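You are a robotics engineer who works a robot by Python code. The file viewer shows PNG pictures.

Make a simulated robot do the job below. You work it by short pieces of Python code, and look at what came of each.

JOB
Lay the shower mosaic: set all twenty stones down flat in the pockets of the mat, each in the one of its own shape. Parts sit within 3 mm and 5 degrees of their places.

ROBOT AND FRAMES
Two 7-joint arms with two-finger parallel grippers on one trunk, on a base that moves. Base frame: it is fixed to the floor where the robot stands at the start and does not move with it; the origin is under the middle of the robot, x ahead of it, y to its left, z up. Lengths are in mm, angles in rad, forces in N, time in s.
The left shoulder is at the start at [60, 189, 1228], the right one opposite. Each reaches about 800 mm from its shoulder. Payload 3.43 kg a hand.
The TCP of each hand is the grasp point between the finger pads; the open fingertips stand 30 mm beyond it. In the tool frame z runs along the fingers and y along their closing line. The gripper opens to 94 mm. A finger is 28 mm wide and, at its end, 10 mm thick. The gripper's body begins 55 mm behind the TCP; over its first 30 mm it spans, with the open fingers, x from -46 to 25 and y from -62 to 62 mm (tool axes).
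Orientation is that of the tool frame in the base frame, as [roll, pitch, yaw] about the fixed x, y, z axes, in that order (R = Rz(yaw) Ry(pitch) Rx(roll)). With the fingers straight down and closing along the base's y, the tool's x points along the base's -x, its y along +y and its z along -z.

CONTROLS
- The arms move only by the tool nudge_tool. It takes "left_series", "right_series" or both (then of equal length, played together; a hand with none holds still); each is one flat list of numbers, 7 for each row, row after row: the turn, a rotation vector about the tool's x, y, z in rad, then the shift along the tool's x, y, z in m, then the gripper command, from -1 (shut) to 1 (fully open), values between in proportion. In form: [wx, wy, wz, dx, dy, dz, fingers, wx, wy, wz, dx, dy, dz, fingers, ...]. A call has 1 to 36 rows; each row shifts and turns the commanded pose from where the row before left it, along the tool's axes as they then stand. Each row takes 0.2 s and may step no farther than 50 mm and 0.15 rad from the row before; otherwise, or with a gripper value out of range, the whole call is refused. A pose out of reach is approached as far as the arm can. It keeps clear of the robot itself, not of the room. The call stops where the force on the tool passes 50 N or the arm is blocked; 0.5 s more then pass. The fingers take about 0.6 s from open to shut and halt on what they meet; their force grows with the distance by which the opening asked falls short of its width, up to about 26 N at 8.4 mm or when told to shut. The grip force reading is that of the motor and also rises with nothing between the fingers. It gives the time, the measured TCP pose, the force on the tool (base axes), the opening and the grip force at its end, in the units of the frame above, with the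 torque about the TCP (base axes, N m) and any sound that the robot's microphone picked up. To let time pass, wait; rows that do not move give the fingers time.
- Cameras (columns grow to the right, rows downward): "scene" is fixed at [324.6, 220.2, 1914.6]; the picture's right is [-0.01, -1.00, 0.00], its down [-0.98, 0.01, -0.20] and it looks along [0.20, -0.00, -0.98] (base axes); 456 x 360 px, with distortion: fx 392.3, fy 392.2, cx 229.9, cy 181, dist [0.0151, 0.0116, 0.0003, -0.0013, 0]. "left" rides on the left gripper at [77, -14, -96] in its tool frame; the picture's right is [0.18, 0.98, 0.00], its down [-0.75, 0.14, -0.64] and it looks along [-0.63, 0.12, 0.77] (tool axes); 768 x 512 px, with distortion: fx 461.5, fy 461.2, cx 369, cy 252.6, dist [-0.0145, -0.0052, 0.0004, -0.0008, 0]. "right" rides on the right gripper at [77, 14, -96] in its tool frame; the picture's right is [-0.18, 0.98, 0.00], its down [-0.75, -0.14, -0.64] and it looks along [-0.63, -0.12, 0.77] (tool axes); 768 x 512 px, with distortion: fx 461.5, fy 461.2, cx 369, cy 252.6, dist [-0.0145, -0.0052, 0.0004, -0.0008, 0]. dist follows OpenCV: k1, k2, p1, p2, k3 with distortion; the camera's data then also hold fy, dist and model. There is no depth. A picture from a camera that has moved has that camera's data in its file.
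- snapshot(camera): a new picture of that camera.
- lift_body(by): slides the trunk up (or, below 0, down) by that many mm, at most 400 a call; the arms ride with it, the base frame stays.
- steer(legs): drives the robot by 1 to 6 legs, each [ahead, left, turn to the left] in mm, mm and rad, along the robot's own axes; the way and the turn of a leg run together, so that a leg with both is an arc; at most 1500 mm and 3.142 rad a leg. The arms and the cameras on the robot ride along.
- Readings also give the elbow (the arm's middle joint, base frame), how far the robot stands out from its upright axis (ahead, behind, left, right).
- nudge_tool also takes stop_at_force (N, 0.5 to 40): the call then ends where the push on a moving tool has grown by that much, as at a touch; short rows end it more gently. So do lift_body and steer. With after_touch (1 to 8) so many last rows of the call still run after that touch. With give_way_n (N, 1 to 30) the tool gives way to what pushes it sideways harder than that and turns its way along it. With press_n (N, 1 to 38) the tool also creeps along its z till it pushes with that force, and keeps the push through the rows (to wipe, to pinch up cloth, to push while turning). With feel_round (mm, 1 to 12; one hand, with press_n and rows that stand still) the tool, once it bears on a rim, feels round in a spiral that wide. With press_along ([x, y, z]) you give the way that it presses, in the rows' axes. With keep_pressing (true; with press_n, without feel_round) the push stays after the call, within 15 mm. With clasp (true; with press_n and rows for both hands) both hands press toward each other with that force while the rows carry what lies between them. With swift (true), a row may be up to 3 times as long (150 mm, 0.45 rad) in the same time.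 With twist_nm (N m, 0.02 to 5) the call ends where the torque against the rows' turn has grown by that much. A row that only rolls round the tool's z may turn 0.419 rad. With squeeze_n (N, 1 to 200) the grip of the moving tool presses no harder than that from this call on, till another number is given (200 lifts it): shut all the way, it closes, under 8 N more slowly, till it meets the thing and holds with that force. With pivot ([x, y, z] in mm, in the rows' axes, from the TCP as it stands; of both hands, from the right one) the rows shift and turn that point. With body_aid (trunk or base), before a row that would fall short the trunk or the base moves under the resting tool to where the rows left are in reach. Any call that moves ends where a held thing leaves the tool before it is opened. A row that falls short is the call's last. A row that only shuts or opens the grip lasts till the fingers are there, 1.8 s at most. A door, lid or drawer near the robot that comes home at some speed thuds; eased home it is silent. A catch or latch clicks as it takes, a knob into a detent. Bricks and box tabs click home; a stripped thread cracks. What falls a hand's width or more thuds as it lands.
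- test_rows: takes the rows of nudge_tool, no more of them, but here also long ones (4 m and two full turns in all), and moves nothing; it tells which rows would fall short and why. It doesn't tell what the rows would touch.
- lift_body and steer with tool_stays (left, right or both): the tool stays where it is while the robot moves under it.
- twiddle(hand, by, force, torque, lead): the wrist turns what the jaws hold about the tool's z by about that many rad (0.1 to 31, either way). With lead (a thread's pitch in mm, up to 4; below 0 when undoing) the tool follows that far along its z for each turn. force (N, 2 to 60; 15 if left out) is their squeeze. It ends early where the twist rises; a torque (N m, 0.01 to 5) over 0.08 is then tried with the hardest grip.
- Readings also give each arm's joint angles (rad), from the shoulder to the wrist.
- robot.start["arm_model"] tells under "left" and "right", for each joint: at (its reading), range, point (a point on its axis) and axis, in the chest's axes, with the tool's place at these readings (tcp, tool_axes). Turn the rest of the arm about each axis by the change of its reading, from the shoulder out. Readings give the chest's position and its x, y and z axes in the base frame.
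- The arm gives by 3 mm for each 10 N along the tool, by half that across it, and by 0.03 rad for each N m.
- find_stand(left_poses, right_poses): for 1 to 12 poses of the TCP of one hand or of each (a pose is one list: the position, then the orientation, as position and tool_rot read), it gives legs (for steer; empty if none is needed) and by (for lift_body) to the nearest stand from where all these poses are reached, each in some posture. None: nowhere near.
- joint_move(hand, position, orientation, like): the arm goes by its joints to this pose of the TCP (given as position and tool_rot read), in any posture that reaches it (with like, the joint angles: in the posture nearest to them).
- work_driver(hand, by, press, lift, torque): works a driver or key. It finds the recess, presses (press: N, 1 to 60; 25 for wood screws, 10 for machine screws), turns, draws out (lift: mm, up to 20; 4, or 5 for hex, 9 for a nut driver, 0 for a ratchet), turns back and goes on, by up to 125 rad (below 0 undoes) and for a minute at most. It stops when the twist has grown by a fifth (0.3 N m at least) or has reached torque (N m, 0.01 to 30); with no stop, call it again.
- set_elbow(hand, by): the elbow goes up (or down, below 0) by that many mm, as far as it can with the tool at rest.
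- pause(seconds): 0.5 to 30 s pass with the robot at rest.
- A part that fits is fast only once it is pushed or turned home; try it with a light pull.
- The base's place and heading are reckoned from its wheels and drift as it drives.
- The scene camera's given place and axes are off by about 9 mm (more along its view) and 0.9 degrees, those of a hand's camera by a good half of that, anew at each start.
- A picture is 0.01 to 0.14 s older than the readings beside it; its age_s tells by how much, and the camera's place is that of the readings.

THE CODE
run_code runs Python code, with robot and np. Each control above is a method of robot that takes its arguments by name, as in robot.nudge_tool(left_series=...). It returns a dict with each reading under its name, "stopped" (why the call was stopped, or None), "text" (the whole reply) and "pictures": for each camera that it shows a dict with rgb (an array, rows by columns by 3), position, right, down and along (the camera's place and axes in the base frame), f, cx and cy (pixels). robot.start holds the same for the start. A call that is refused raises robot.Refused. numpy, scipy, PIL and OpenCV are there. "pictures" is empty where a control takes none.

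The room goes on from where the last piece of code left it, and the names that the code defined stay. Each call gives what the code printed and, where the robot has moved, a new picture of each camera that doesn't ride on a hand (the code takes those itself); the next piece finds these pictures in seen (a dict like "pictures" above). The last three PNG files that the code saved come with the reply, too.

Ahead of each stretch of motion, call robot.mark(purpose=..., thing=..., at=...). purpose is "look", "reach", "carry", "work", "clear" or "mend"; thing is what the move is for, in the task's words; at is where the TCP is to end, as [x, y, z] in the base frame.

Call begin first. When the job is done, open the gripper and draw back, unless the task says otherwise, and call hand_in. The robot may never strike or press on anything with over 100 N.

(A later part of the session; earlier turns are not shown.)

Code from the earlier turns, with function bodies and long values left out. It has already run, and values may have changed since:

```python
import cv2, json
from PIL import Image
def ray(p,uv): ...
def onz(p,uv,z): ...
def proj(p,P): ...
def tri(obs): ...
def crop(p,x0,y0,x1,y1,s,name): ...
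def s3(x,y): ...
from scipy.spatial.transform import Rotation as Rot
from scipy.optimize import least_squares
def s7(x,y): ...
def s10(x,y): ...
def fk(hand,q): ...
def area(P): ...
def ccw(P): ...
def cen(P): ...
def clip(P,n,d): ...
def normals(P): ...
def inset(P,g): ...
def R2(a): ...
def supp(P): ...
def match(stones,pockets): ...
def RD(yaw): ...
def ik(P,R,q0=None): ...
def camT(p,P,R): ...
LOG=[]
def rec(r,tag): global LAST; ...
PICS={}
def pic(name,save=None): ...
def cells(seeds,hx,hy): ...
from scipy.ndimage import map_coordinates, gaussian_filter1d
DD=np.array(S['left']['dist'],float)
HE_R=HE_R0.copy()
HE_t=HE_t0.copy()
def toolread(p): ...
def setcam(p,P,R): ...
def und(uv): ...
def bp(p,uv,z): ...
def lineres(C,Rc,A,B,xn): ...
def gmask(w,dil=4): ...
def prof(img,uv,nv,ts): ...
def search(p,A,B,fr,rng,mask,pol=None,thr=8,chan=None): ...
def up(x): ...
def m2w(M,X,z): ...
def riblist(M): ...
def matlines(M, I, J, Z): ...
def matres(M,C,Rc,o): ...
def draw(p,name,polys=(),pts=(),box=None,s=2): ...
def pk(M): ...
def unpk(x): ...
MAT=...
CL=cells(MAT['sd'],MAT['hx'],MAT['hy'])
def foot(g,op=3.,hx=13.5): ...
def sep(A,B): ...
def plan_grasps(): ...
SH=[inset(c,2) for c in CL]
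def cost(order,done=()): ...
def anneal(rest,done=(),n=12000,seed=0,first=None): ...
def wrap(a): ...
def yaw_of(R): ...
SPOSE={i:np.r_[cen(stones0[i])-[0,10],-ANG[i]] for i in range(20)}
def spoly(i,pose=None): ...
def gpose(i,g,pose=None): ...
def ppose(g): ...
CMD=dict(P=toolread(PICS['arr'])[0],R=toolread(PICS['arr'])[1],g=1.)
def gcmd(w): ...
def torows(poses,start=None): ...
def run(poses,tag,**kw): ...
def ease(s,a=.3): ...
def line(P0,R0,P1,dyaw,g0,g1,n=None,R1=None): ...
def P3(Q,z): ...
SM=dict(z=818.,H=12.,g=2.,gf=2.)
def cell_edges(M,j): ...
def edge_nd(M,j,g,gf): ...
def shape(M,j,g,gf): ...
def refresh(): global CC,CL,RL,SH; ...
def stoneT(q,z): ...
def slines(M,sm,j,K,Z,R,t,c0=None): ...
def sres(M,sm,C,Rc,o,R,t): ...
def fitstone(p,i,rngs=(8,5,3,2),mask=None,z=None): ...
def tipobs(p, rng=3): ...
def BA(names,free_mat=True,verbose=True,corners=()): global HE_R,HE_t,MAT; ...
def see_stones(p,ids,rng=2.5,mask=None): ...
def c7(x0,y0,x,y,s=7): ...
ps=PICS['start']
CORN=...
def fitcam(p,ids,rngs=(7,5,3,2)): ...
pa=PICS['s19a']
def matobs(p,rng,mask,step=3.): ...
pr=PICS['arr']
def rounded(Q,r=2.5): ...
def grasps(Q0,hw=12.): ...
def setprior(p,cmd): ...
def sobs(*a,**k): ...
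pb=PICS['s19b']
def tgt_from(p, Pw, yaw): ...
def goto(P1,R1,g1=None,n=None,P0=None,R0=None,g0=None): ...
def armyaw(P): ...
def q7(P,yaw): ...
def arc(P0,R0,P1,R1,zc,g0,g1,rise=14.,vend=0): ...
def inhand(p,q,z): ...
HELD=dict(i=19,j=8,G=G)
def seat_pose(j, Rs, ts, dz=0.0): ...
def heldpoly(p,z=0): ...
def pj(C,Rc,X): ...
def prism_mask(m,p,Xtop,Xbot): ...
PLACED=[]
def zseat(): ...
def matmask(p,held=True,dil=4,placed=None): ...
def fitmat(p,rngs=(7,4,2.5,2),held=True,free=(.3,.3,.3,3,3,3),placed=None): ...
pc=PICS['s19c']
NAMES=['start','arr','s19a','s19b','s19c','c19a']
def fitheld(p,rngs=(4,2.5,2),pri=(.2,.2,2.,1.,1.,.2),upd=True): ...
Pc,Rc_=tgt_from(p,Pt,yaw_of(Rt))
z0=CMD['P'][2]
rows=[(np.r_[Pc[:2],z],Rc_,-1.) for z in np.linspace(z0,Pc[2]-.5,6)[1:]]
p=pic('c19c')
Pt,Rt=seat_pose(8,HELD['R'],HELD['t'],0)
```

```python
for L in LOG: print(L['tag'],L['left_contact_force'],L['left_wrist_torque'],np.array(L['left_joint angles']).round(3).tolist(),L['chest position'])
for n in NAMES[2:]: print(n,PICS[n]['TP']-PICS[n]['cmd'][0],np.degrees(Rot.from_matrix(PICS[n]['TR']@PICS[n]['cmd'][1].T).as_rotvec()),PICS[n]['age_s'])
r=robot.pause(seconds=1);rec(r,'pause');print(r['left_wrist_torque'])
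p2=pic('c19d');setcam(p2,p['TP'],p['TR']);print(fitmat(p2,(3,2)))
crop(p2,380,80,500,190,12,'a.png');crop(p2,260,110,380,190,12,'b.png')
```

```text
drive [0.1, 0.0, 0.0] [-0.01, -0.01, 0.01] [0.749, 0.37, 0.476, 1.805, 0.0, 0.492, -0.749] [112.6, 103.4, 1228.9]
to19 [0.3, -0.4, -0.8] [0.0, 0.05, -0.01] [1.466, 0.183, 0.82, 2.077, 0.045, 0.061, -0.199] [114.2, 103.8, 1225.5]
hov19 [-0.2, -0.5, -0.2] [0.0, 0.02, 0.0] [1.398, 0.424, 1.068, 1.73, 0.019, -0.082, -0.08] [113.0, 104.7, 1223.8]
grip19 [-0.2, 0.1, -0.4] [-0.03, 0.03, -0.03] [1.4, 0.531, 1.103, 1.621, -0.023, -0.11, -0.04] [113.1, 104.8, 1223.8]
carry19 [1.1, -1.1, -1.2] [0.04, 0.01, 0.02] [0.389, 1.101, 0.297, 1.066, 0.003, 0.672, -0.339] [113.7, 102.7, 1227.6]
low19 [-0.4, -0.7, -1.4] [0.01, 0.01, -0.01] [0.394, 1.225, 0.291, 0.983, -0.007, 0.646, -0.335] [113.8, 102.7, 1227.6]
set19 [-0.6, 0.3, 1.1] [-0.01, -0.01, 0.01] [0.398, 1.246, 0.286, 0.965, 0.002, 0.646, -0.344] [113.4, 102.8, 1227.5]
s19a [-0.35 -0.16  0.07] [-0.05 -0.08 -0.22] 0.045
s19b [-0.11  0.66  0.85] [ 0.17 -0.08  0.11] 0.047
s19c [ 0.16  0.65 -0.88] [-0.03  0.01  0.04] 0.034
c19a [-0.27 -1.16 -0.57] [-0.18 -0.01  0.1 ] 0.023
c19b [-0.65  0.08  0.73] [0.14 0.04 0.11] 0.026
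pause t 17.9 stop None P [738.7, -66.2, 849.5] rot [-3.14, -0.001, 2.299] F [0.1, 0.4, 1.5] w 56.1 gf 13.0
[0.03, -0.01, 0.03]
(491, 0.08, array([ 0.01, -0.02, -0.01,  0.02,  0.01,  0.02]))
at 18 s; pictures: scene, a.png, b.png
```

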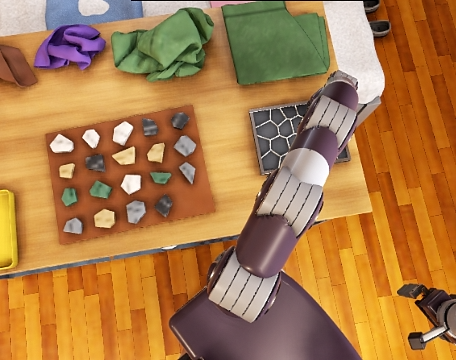

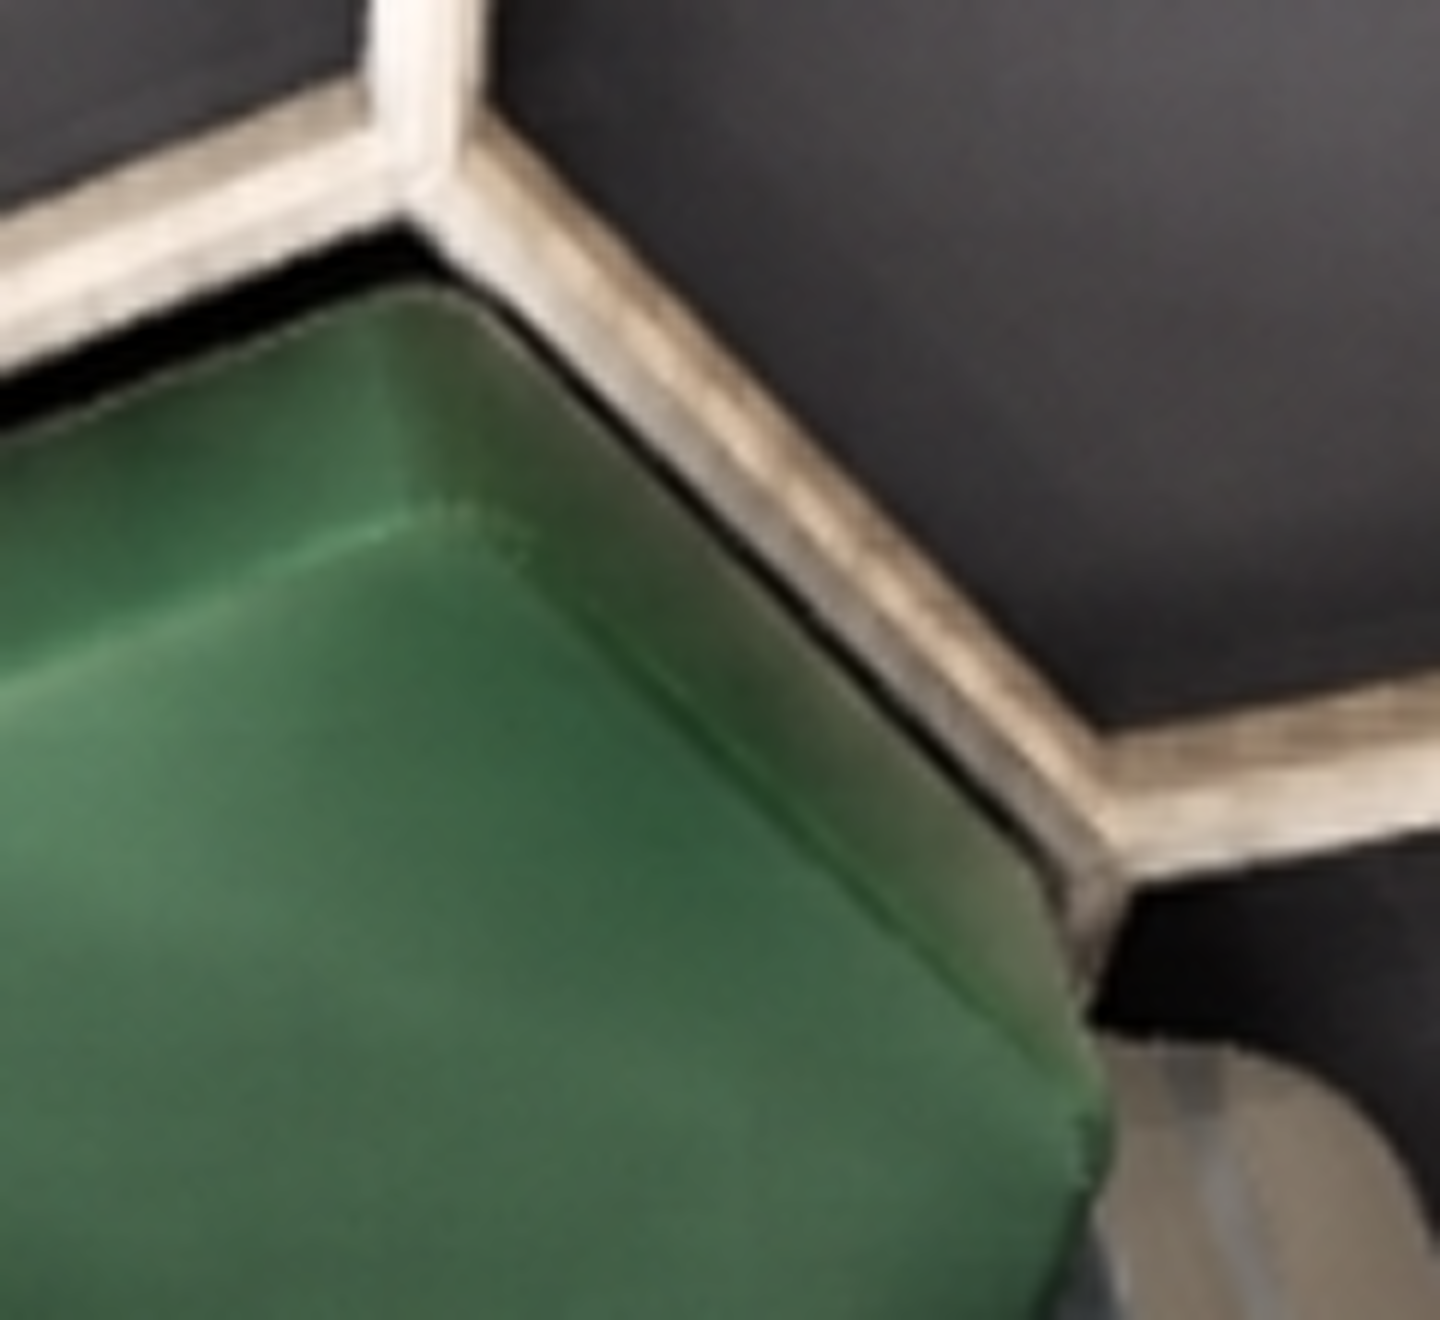

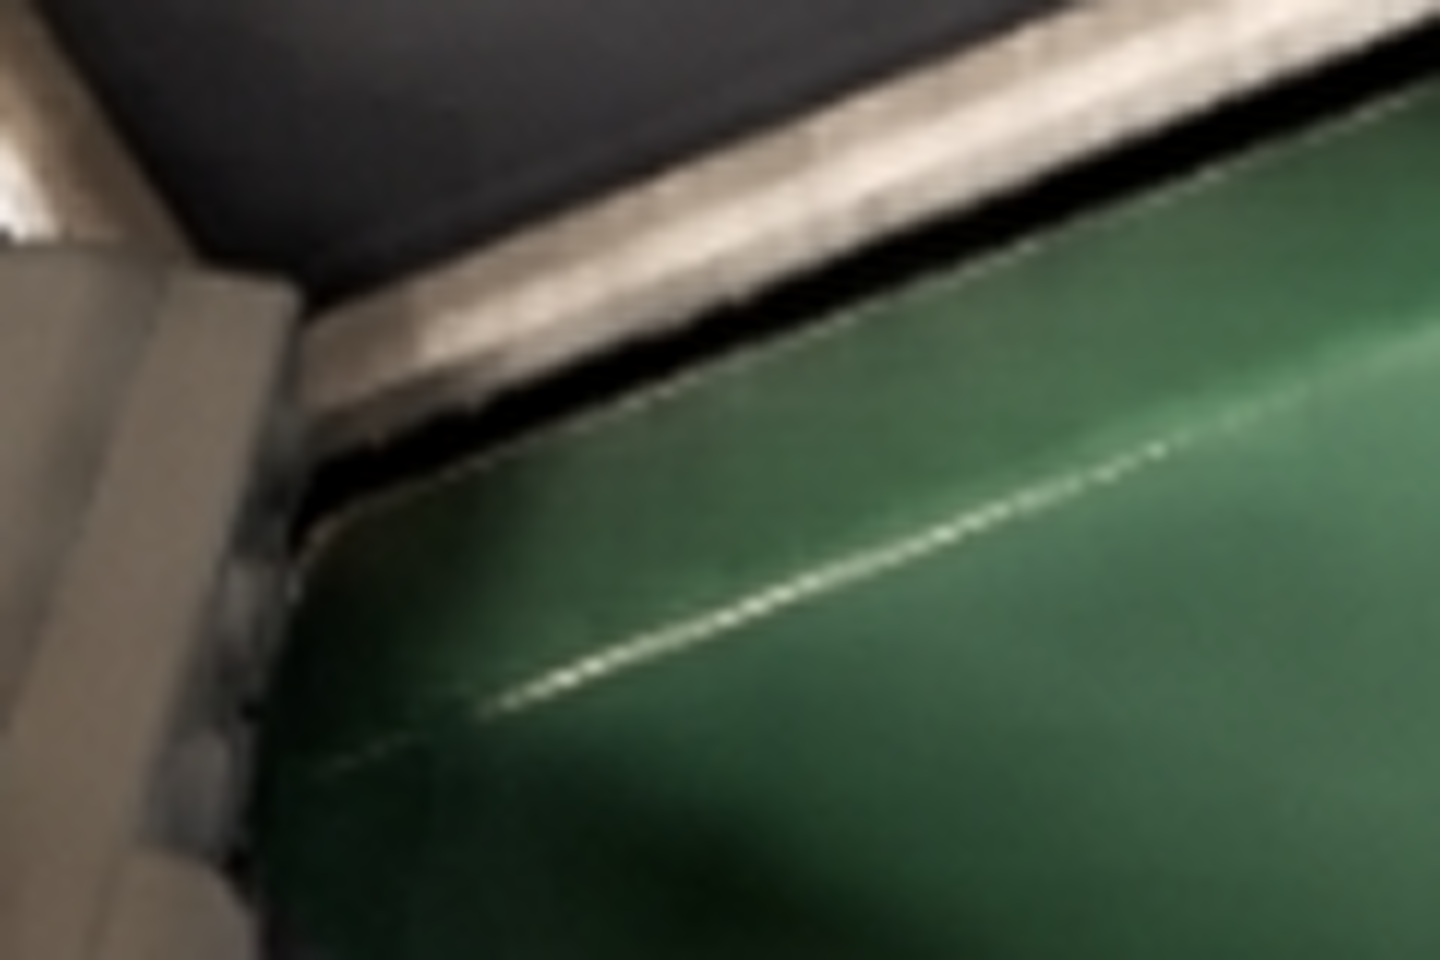

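```python
CMD['P'][2]=849.1
P0=CMD['P'].copy();Rc_=CMD['R'];xy=P0[:2]+[-.4,-1.05]
rows=[(np.r_[xy,P0[2]+dz],Rc_,-1.) for dz in (.3,-1,-3,-5,-6.5)]
r=run(rows,'set19b',stop_at_force=3)
p=pic('c19e');setcam(p,*toolread(p));print(fitmat(p,(6,3,2)),p['TP'],CMD['P'])
print(fitheld(p,upd=False))
Pt,Rt=seat_pose(8,HELD['R'],HELD['t'],0);print('to go',Pt-p['TP'],np.degrees(Rot.from_matrix(Rt@p['TR'].T).as_rotvec()),'tips over ribs',p['TP'][2]-30-MAT['z'])
draw(p,'a.png',[],[(p['mo']['uv'],(0,255,0))],box=(180,20,580,340),s=4)
```

```text
set19b t 19.0 stop stopped in row 3 (left hand): the force on the tool changed by as much as was asked; the commanded pose now lies on the row's line, as far along as the tool got P [738.2, -67.5, 848.4] rot [-3.138, -0.001, 2.299] F [-0.2, -0.3, -1.3] w 56.1 gf 12.6
    ["left joints allow a turn about the tool's z of: [2.618, -3.316]", "stopped in row 3 (left hand): the force on the tool changed by as much as was asked; the commanded pose now lies on the row's line, as far along as the tool got"]
(504, 0.07, array([-0.51,  0.12,  0.6 ,  0.07, -0.07, -0.15])) [737.95 -67.48 850.  ] [737.97 -68.36 842.6 ]
(98, 144, 0.09, array([ 0.22,  0.02, -0.29,  0.13, -0.21,  0.22]))
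to go [-0.24  0.26 -5.2 ] [0.12 0.1  0.25] tips over ribs 3.8377479919121242
at 19 s; pictures: scene, a.png
```

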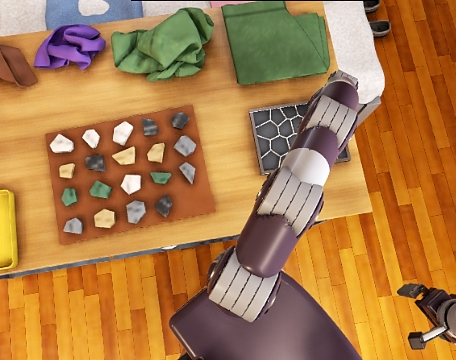

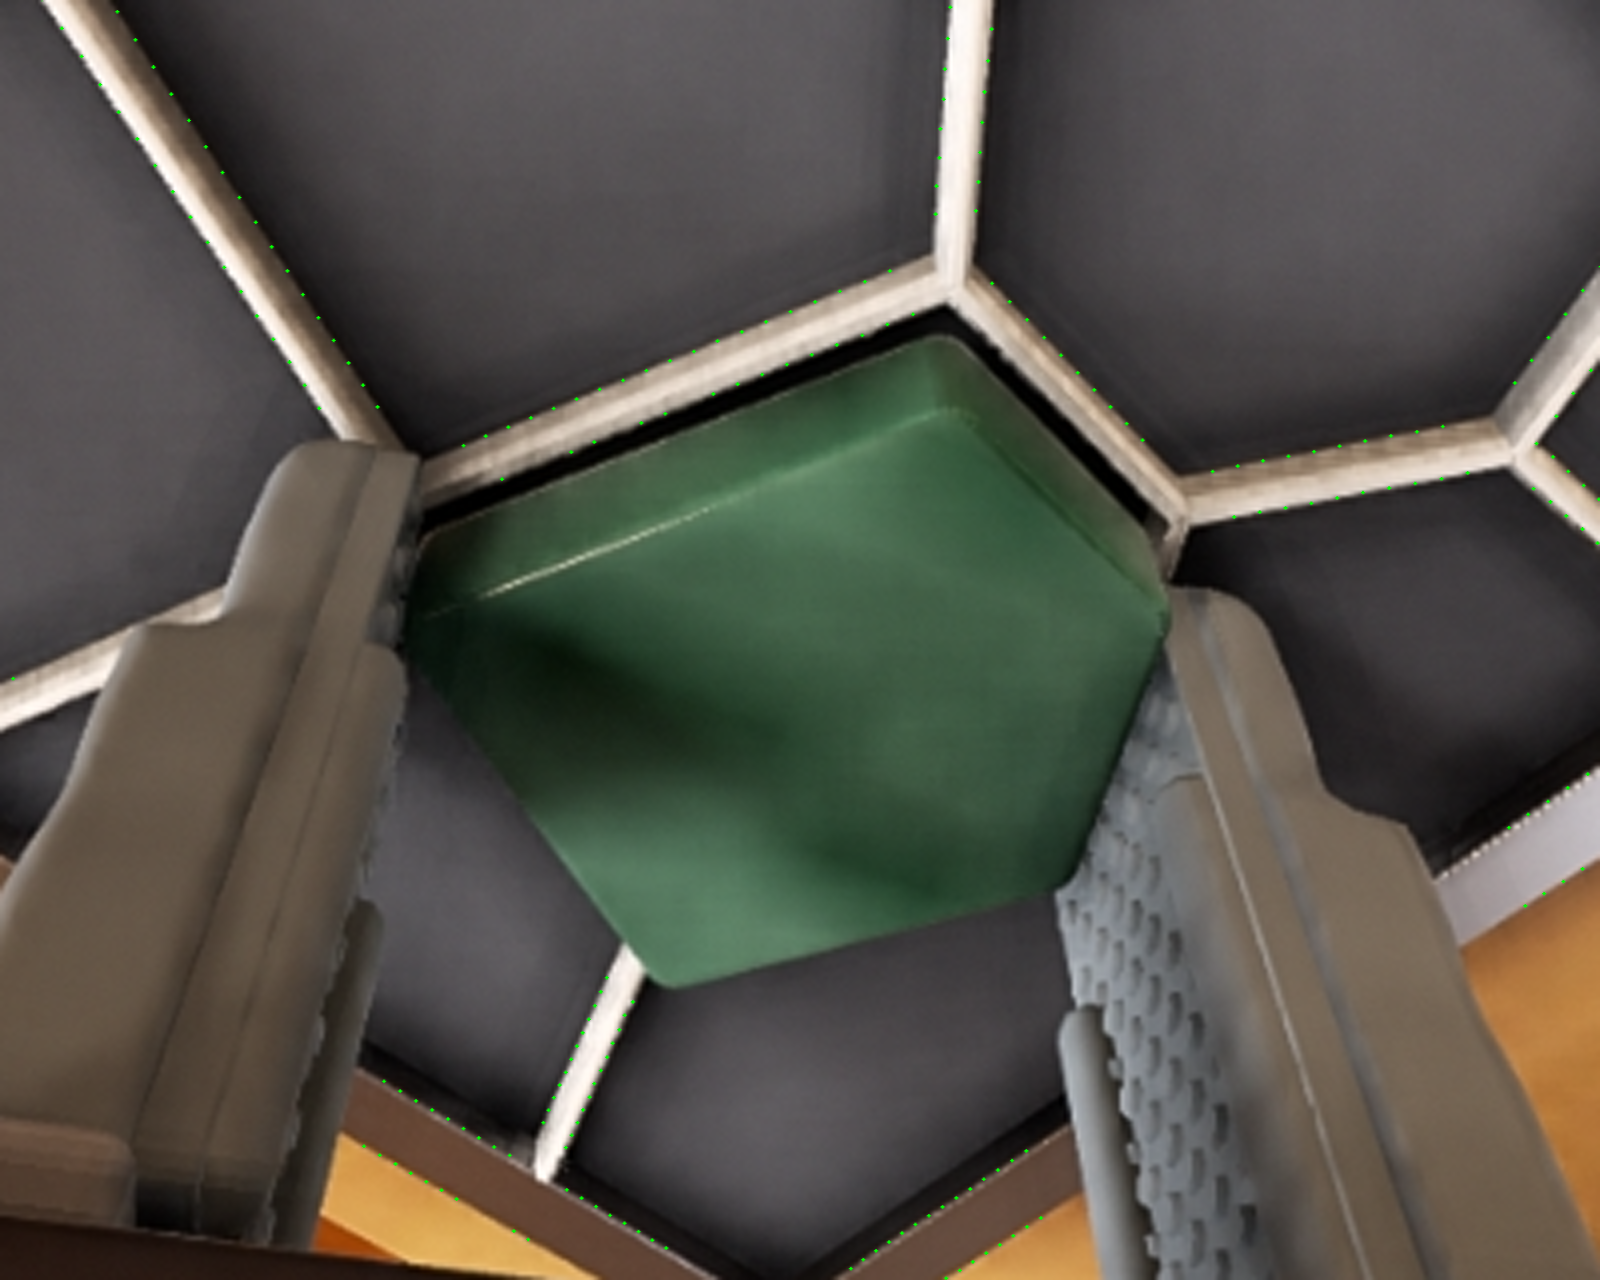

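```python
CMD['P'][2]=849.6
P0=CMD['P'].copy();Rc_=CMD['R'];xy=P0[:2]+[-.2,.15]
rows=[(np.r_[xy,P0[2]+dz],Rc_,-1.) for dz in (-1.5,-3,-4.5,-6)]
r=run(rows,'set19c',stop_at_force=4)
p=pic('c19f');setcam(p,*toolread(p));print(fitmat(p,(6,3,2)),p['TP'],CMD['P'],r['left_wrist_torque'])
print(fitheld(p,upd=False))
Pt,Rt=seat_pose(8,HELD['R'],HELD['t'],0);print('to go',Pt-p['TP'],np.degrees(Rot.from_matrix(Rt@p['TR'].T).as_rotvec()),'tips over ribs',p['TP'][2]-30-MAT['z'])
draw(p,'a.png',[],[(p['mo']['uv'],(0,255,0))],box=(180,20,580,340),s=4)
```

```text
set19c t 20.0 stop stopped in row 3 (left hand): the force on the tool changed by as much as was asked; the commanded pose now lies on the row's line, as far along as the tool got P [737.1, -65.8, 849.1] rot [-3.142, 0.001, 2.296] F [-0.7, 0.7, 0.9] w 55.8 gf 13.0
    ["left joints allow a turn about the tool's z of: [2.618, -3.316]", "stopped in row 3 (left hand): the force on the tool changed by as much as was asked; the commanded pose now lies on the row's line, as far along as the tool got"]
(494, 0.08, array([-0.11, -0.98,  0.4 ,  0.  ,  0.05,  0.1 ])) [737.18 -67.79 849.73] [737.77 -68.21 843.6 ] [-0.03, -0.02, -0.05]
(99, 144, 0.32, array([ 0.97, -0.65, -0.5 , -0.33, -0.91, -1.13]))
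to go [ 0.54  0.56 -4.94] [0.12 0.21 0.27] tips over ribs 3.569730408239934
at 20 s; pictures: scene, a.png
```

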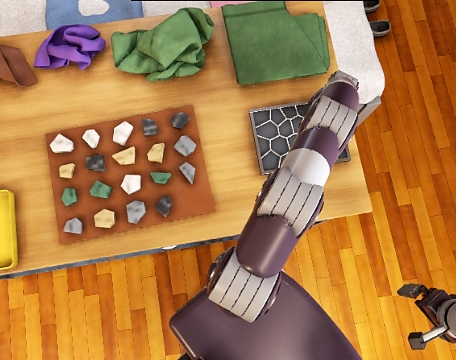

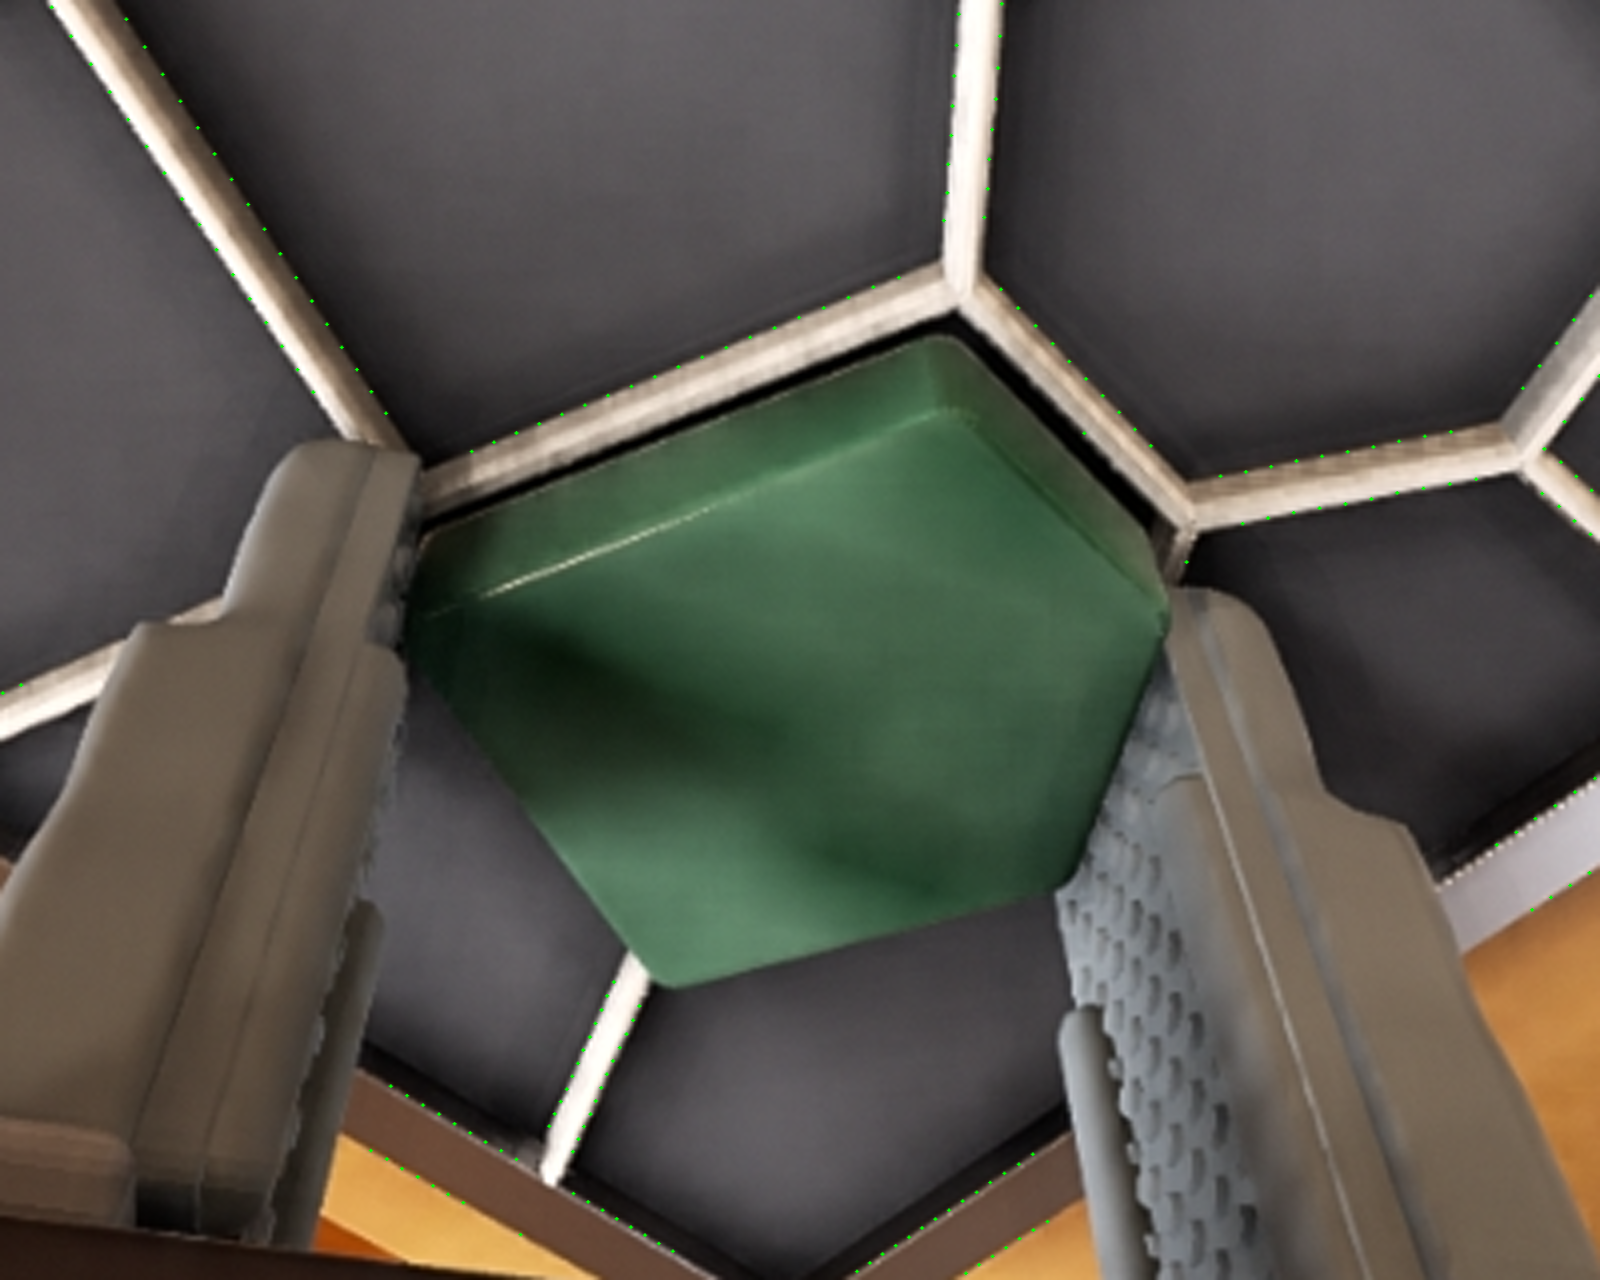

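```python
Z0=np.zeros((512,768),np.uint8)
E={}
for n in ['start','arr','s19a','s19b']:
    p=PICS[n];q=dict(rgb=p['rgb'],C=HE_t,Rc=HE_R)
    for s in(-1,1):
        xs=np.linspace(-10,11,43);A=np.tile([0,s*p['w']/2,30.],(len(xs),1));B=A+[1,0,0]
        uv,ok,g=search(q,A,B,xs,2.5,Z0,None,thr=4);E[n,s]=uv[ok]
        d=und(uv[ok])@HE_R;X=HE_t+d*((30-HE_t[2])/d[:,2:3])
        c_=np.polyfit(X[:,0],X[:,1]-s*p['w']/2,1);print(n,p['w'],s,ok.sum(),'offset at z=30: %.2f slope %.3f sd %.2f'%(c_[1],c_[0],np.std(X[:,1]-s*p['w']/2-np.polyval(c_,X[:,0]))))
def tile(items,name,s=10,hw=22):
    ims=[]
    for p,uv in items:
        x,y=np.round(uv).astype(int);ims.append(cv2.resize(p['rgb'][y-hw+10:y+hw+10,x-hw:x+hw],None,fx=s,fy=s,interpolation=cv2.INTER_CUBIC));print((x-hw,y-hw+10),end=' ')
    k=len(ims)//2;Image.fromarray(np.vstack([np.hstack(ims[:k]),np.hstack(ims[k:])])).save(name)
tile([(PICS[n],pj(HE_t,HE_R,[13.4,s*PICS[n]['w']/2,30])[0]) for s in(-1,1) for n in ['arr','s19a','s19b','c19f']],'a.png',s=9)
crop(PICS['c19f'],220,110,310,200,14,'b.png');crop(PICS['s19c'],220,110,310,200,14,'c.png')
```

```text
start 93.9 -1 43 offset at z=30: 0.00 slope 0.004 sd 0.03
start 93.9 1 43 offset at z=30: -0.24 slope -0.002 sd 0.04
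arr 93.9 -1 38 offset at z=30: 0.17 slope -0.001 sd 0.33
arr 93.9 1 43 offset at z=30: -0.30 slope 0.002 sd 0.03
s19a 77.0 -1 43 offset at z=30: 0.08 slope 0.002 sd 0.06
s19a 77.0 1 43 offset at z=30: -0.22 slope 0.001 sd 0.03
s19b 72.1 -1 43 offset at z=30: 0.02 slope 0.000 sd 0.06
s19b 72.1 1 43 offset at z=30: -0.18 slope 0.002 sd 0.02
(np.int64(200), np.int64(111)) (np.int64(229), np.int64(116)) (np.int64(237), np.int64(117)) (np.int64(264), np.int64(122)) (np.int64(499), np.int64(163)) (np.int64(474), np.int64(159)) (np.int64(467), np.int64(157)) (np.int64(442), np.int64(153))
at 20 s; pictures: a.png, b.png, c.png
```

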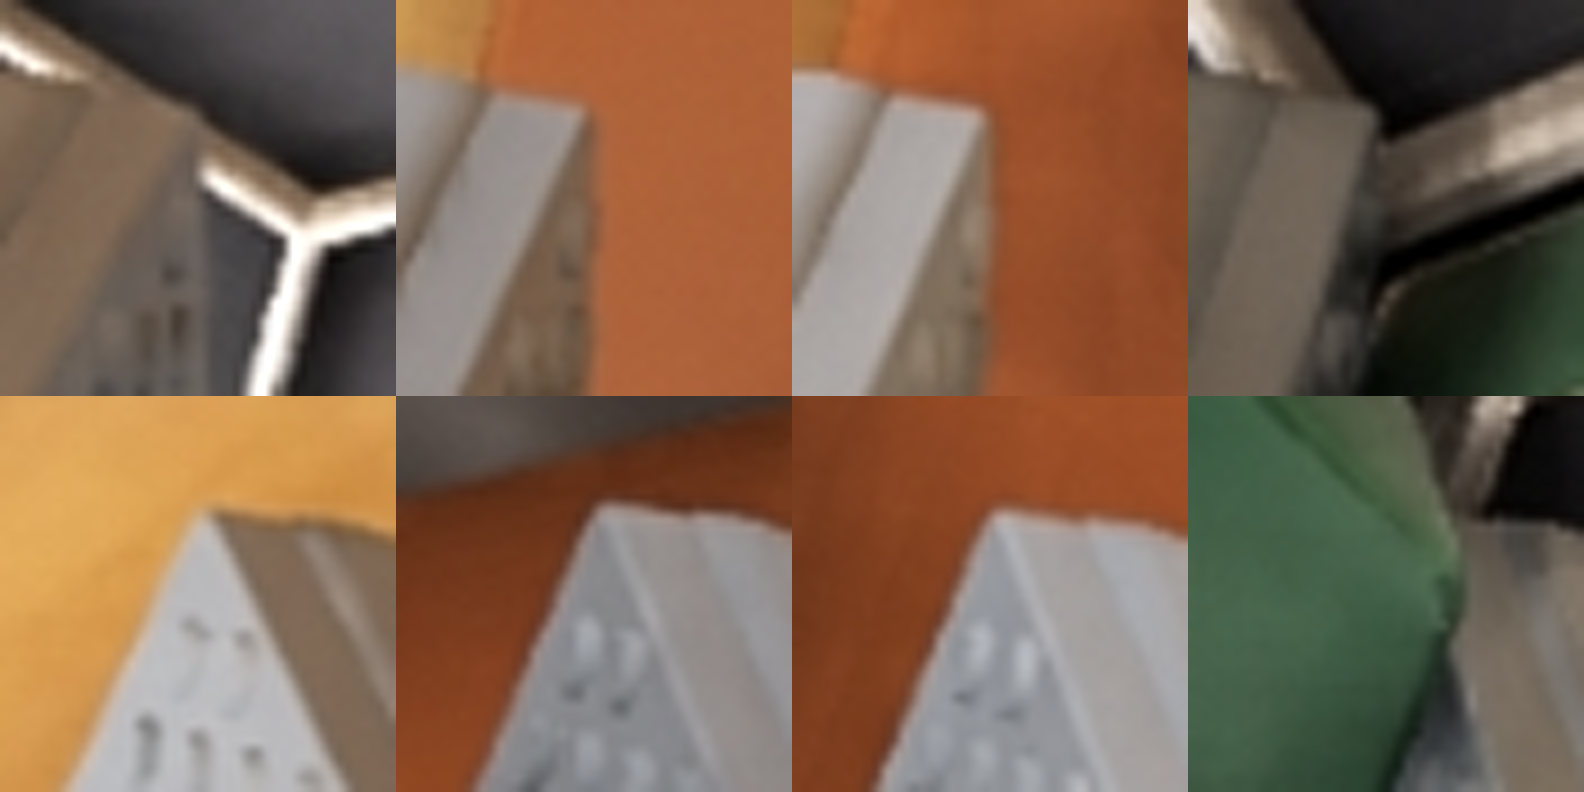

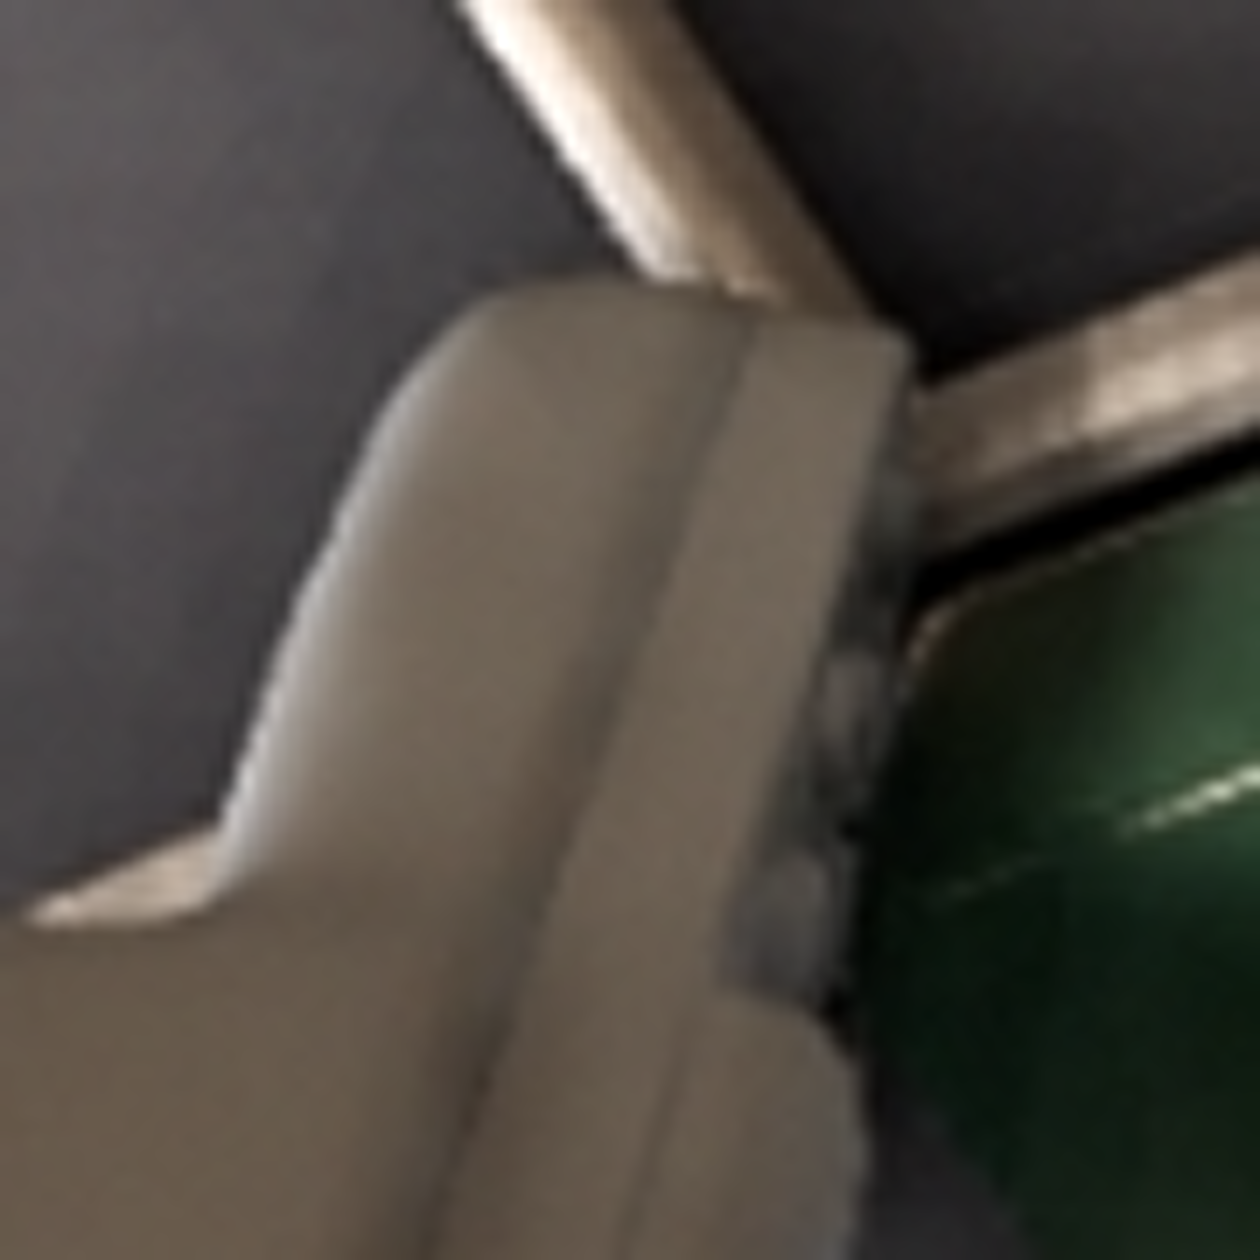

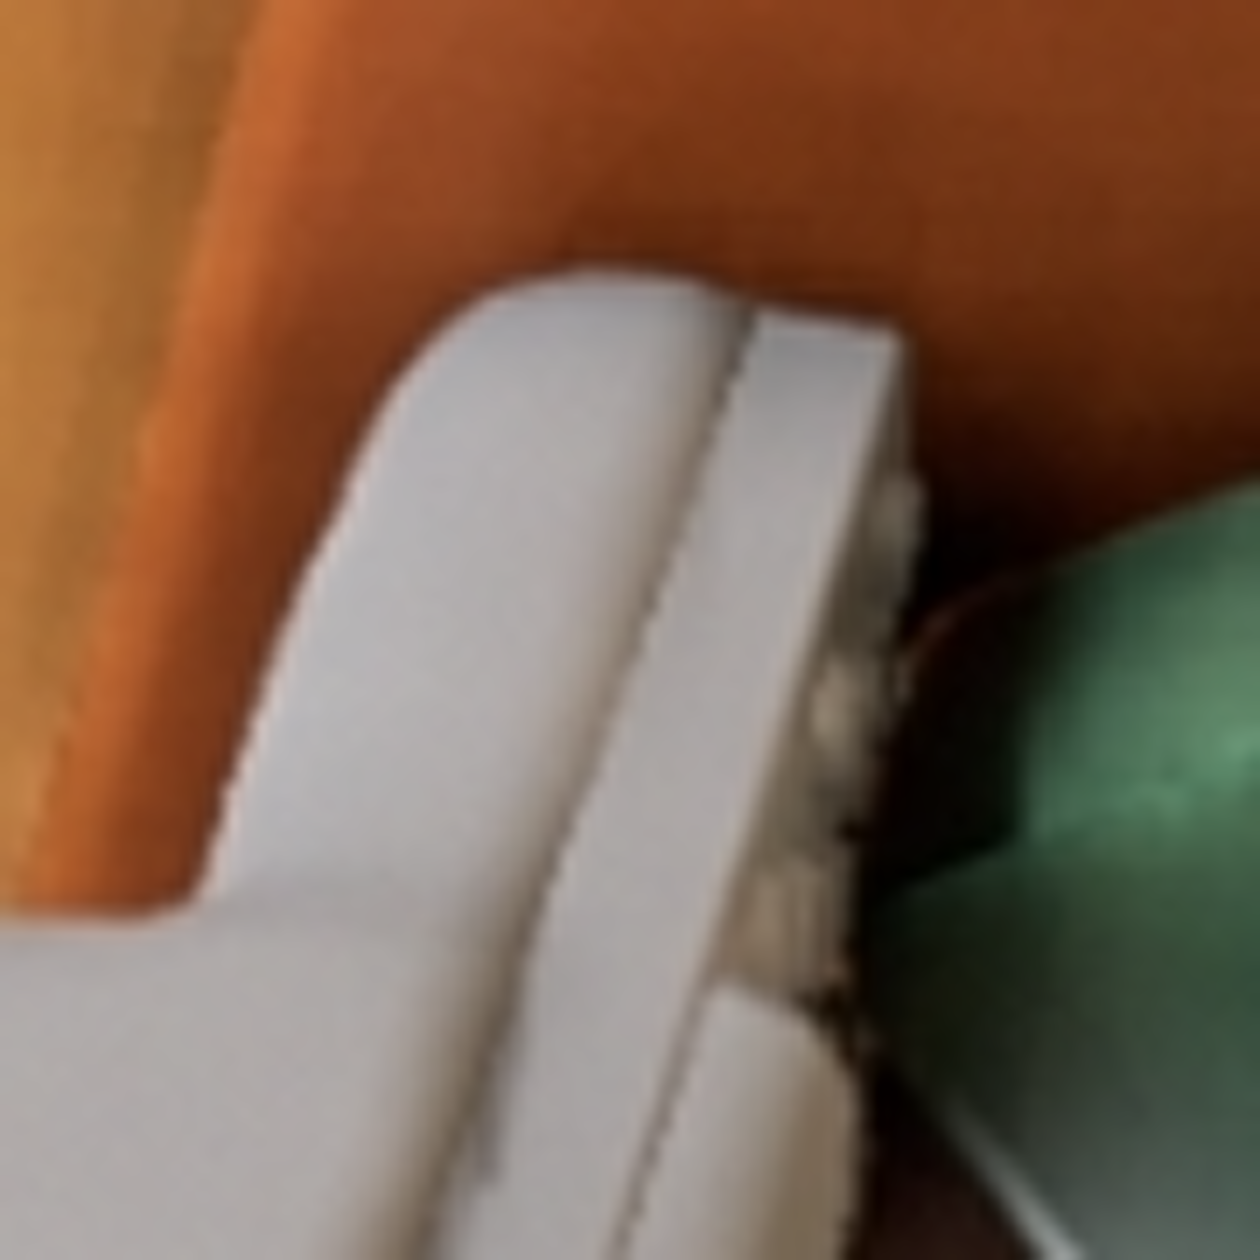

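```python
CMD['P'][2]=849.1
P0=CMD['P'].copy();Rc_=CMD['R'];P1=P0+[.3,.5,0]
robot.mark(purpose='clear',thing='green stone in its pocket',at=[float(v) for v in P1])
g_=gcmd(63)
rows=[(P1,Rc_,-1.),(P1,Rc_,-1.),(P1,Rc_,g_),(P1,Rc_,g_),(P1,Rc_,g_),(P1,Rc_,g_)]
r=run(rows,'rel19');print(r['left_wrist_torque'])
p=pic('c19g');setcam(p,*toolread(p));print(fitmat(p,(6,3,2)),p['TP'],CMD['P'])
draw(p,'a.png',[(m2w(MAT,SH[8],zseat()),(0,255,255))],[(p['mo']['uv'],(0,255,0))],box=(180,20,580,340),s=4)
```

```text
rel19 t 21.5 stop None P [739.0, -66.5, 849.5] rot [-3.14, 0.0, 2.297] F [-0.3, 0.4, 1.2] w 63.1 gf 0.1
    ["left joints allow a turn about the tool's z of: [2.618, -3.316]"]
[0.01, -0.03, 0.0]
(501, 0.08, array([ 0.21,  0.77, -0.23,  0.03, -0.03,  0.03])) [738.47 -66.82 849.74] [738.07 -67.71 849.1 ]
at 22 s; pictures: scene, a.png
```

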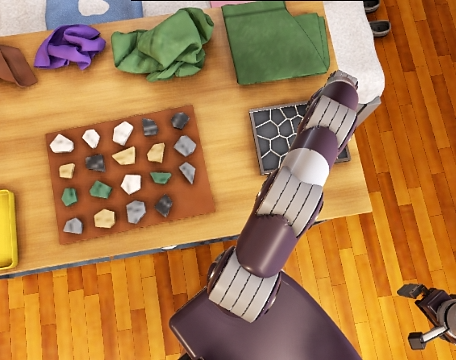

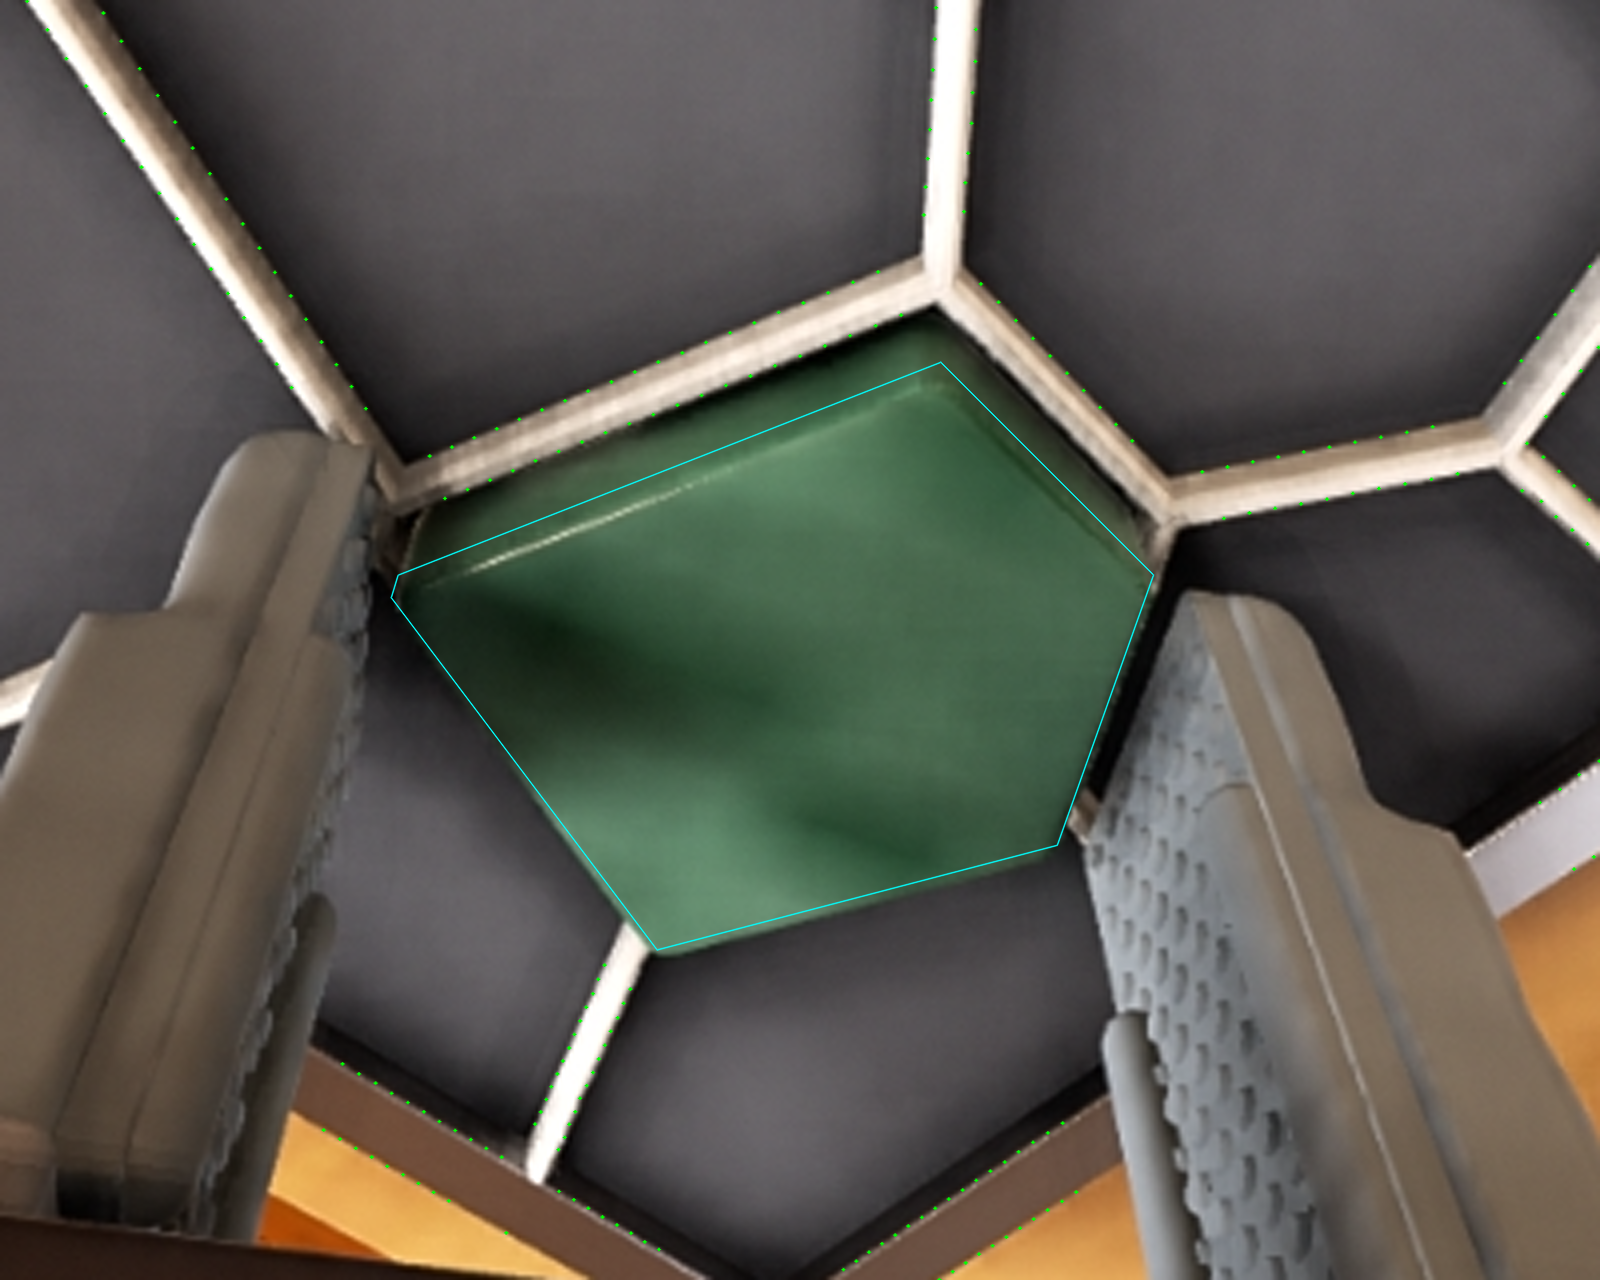

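```python
TIP=PICS['c19g']['TP'][2]-MAT['z'];print('TIP',TIP)
pf,pg=PICS['c19f'],PICS['c19g']
Rw=pf['TR']@HELD['R'];tw=pf['TR']@HELD['t']+pf['TP']
n_,d_,J_=edge_nd(MAT,8,SM['g'],SM['gf']);Q=SH[8]
def eprof(p,R,t,k,ins,dz,f0=.3,f1=.8):
    on=np.abs(Q@n_[k]-d_[k])<1e-6;a,b=Q[on]-CC[8];fr=np.linspace(f0,f1,25)[:,None];X=a+(b-a)*fr
    offs=np.arange(-3,3.01,.05);out=[]
    for o in offs:
        uv=pj(p['C'],p['Rc'],P3(X+n_[k]*(o-ins),dz)@R.T+t);out.append(map_coordinates(p['rgb'].astype(float).mean(2),[uv[:,1],uv[:,0]],order=1).mean())
    return offs,np.array(out)
from scipy.optimize import minimize
K4=[k for k in range(len(n_)) if (np.abs(Q@n_[k]-d_[k])<1e-6).sum()==2 and np.ptp(Q[np.abs(Q@n_[k]-d_[k])<1e-6],axis=0).max()>20 and k!=1];print(K4)
ref={k:np.gradient(eprof(pf,Rw,tw,k,.5,.5)[1])[30:-30] for k in K4}
def sc_(x):
    R=Rot.from_euler('z',x[3]/30).as_matrix()@Rw;s=0
    for k in K4:
        g=np.gradient(eprof(pg,R,tw+x[:3],k,.5,.5)[1])[30:-30];s+=g@ref[k]/np.linalg.norm(g)/np.linalg.norm(ref[k])
    return -s
best=min((minimize(sc_,[.8,.5,z,0],method='Nelder-Mead',options=dict(initial_simplex=np.array([.8,.5,z,0])+np.r_[np.zeros((1,4)),np.eye(4)*.3],maxfev=200)) for z in(-4,-4.7,-5.4)),key=lambda s:s.fun)
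print(best.x,best.fun,'seated top over ribs',tw[2]+best.x[2]-MAT['z'],'xy off',(tw+best.x[:3])[:2]-m2w(MAT,CC[8],0)[0,:2])
print('tool moved',pg['TP']-pf['TP'])
```

```text
TIP 33.575677024580614
[0, 2, 3, 5]
Traceback (most recent call last):
  File "code31", line 20, in <module>
    best=min((minimize(sc_,[.8,.5,z,0],method='Nelder-Mead',options=dict(initial_simplex=np.array([.8,.5,z,0])+np.r_[np.zeros((1,4)),np.eye(4)*.3],maxfev=200)) for z in(-4,-4.7,-5.4)),key=lambda s:s.fun)
  File "code31", line 20, in <genexpr>
    best=min((minimize(sc_,[.8,.5,z,0],method='Nelder-Mead',options=dict(initial_simplex=np.array([.8,.5,z,0])+np.r_[np.zeros((1,4)),np.eye(4)*.3],maxfev=200)) for z in(-4,-4.7,-5.4)),key=lambda s:s.fun)
              ~~~~~~~~^^^^^^^^^^^^^^^^^^^^^^^^^^^^^^^^^^^^^^^^^^^^^^^^^^^^^^^^^^^^^^^^^^^^^^^^^^^^^^^^^^^^^^^^^^^^^^^^^^^^^^^^^^^^^^^^^^^^^^^^^^^^^^^^^^^^^^^^^
  File "code31", line 18, in sc_
    g=np.gradient(eprof(pg,R,tw+x[:3],k,.5,.5)[1])[30:-30];s+=g@ref[k]/np.linalg.norm(g)/np.linalg.norm(ref[k])
                  ~~~~~^^^^^^^^^^^^^^^^^^^^^^^
  File "code31", line 10, in eprof
    uv=pj(p['C'],p['Rc'],P3(X+n_[k]*(o-ins),dz)@R.T+t);out.append(map_coordinates(p['rgb'].astype(float).mean(2),[uv[:,1],uv[:,0]],order=1).mean())
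                                                                                  ~~~~~~~~~~~~~~~~~~~~~~~~~~~^^^
<run_path>.BrokenOff: this piece has run for an hour
at 22 s; pictures: none, as the robot has not moved
```

```python
import time
print(TIP, len(PICS))
t0=time.time();a=pf['rgb'].astype(float).mean(2);print(time.time()-t0)
t0=time.time();fitmat(pg,(2,));print(time.time()-t0)
```

```text
33.575677024580614 12
0.028677940368652344
0.23161840438842773
at 22 s; pictures: none, as the robot has not moved
```

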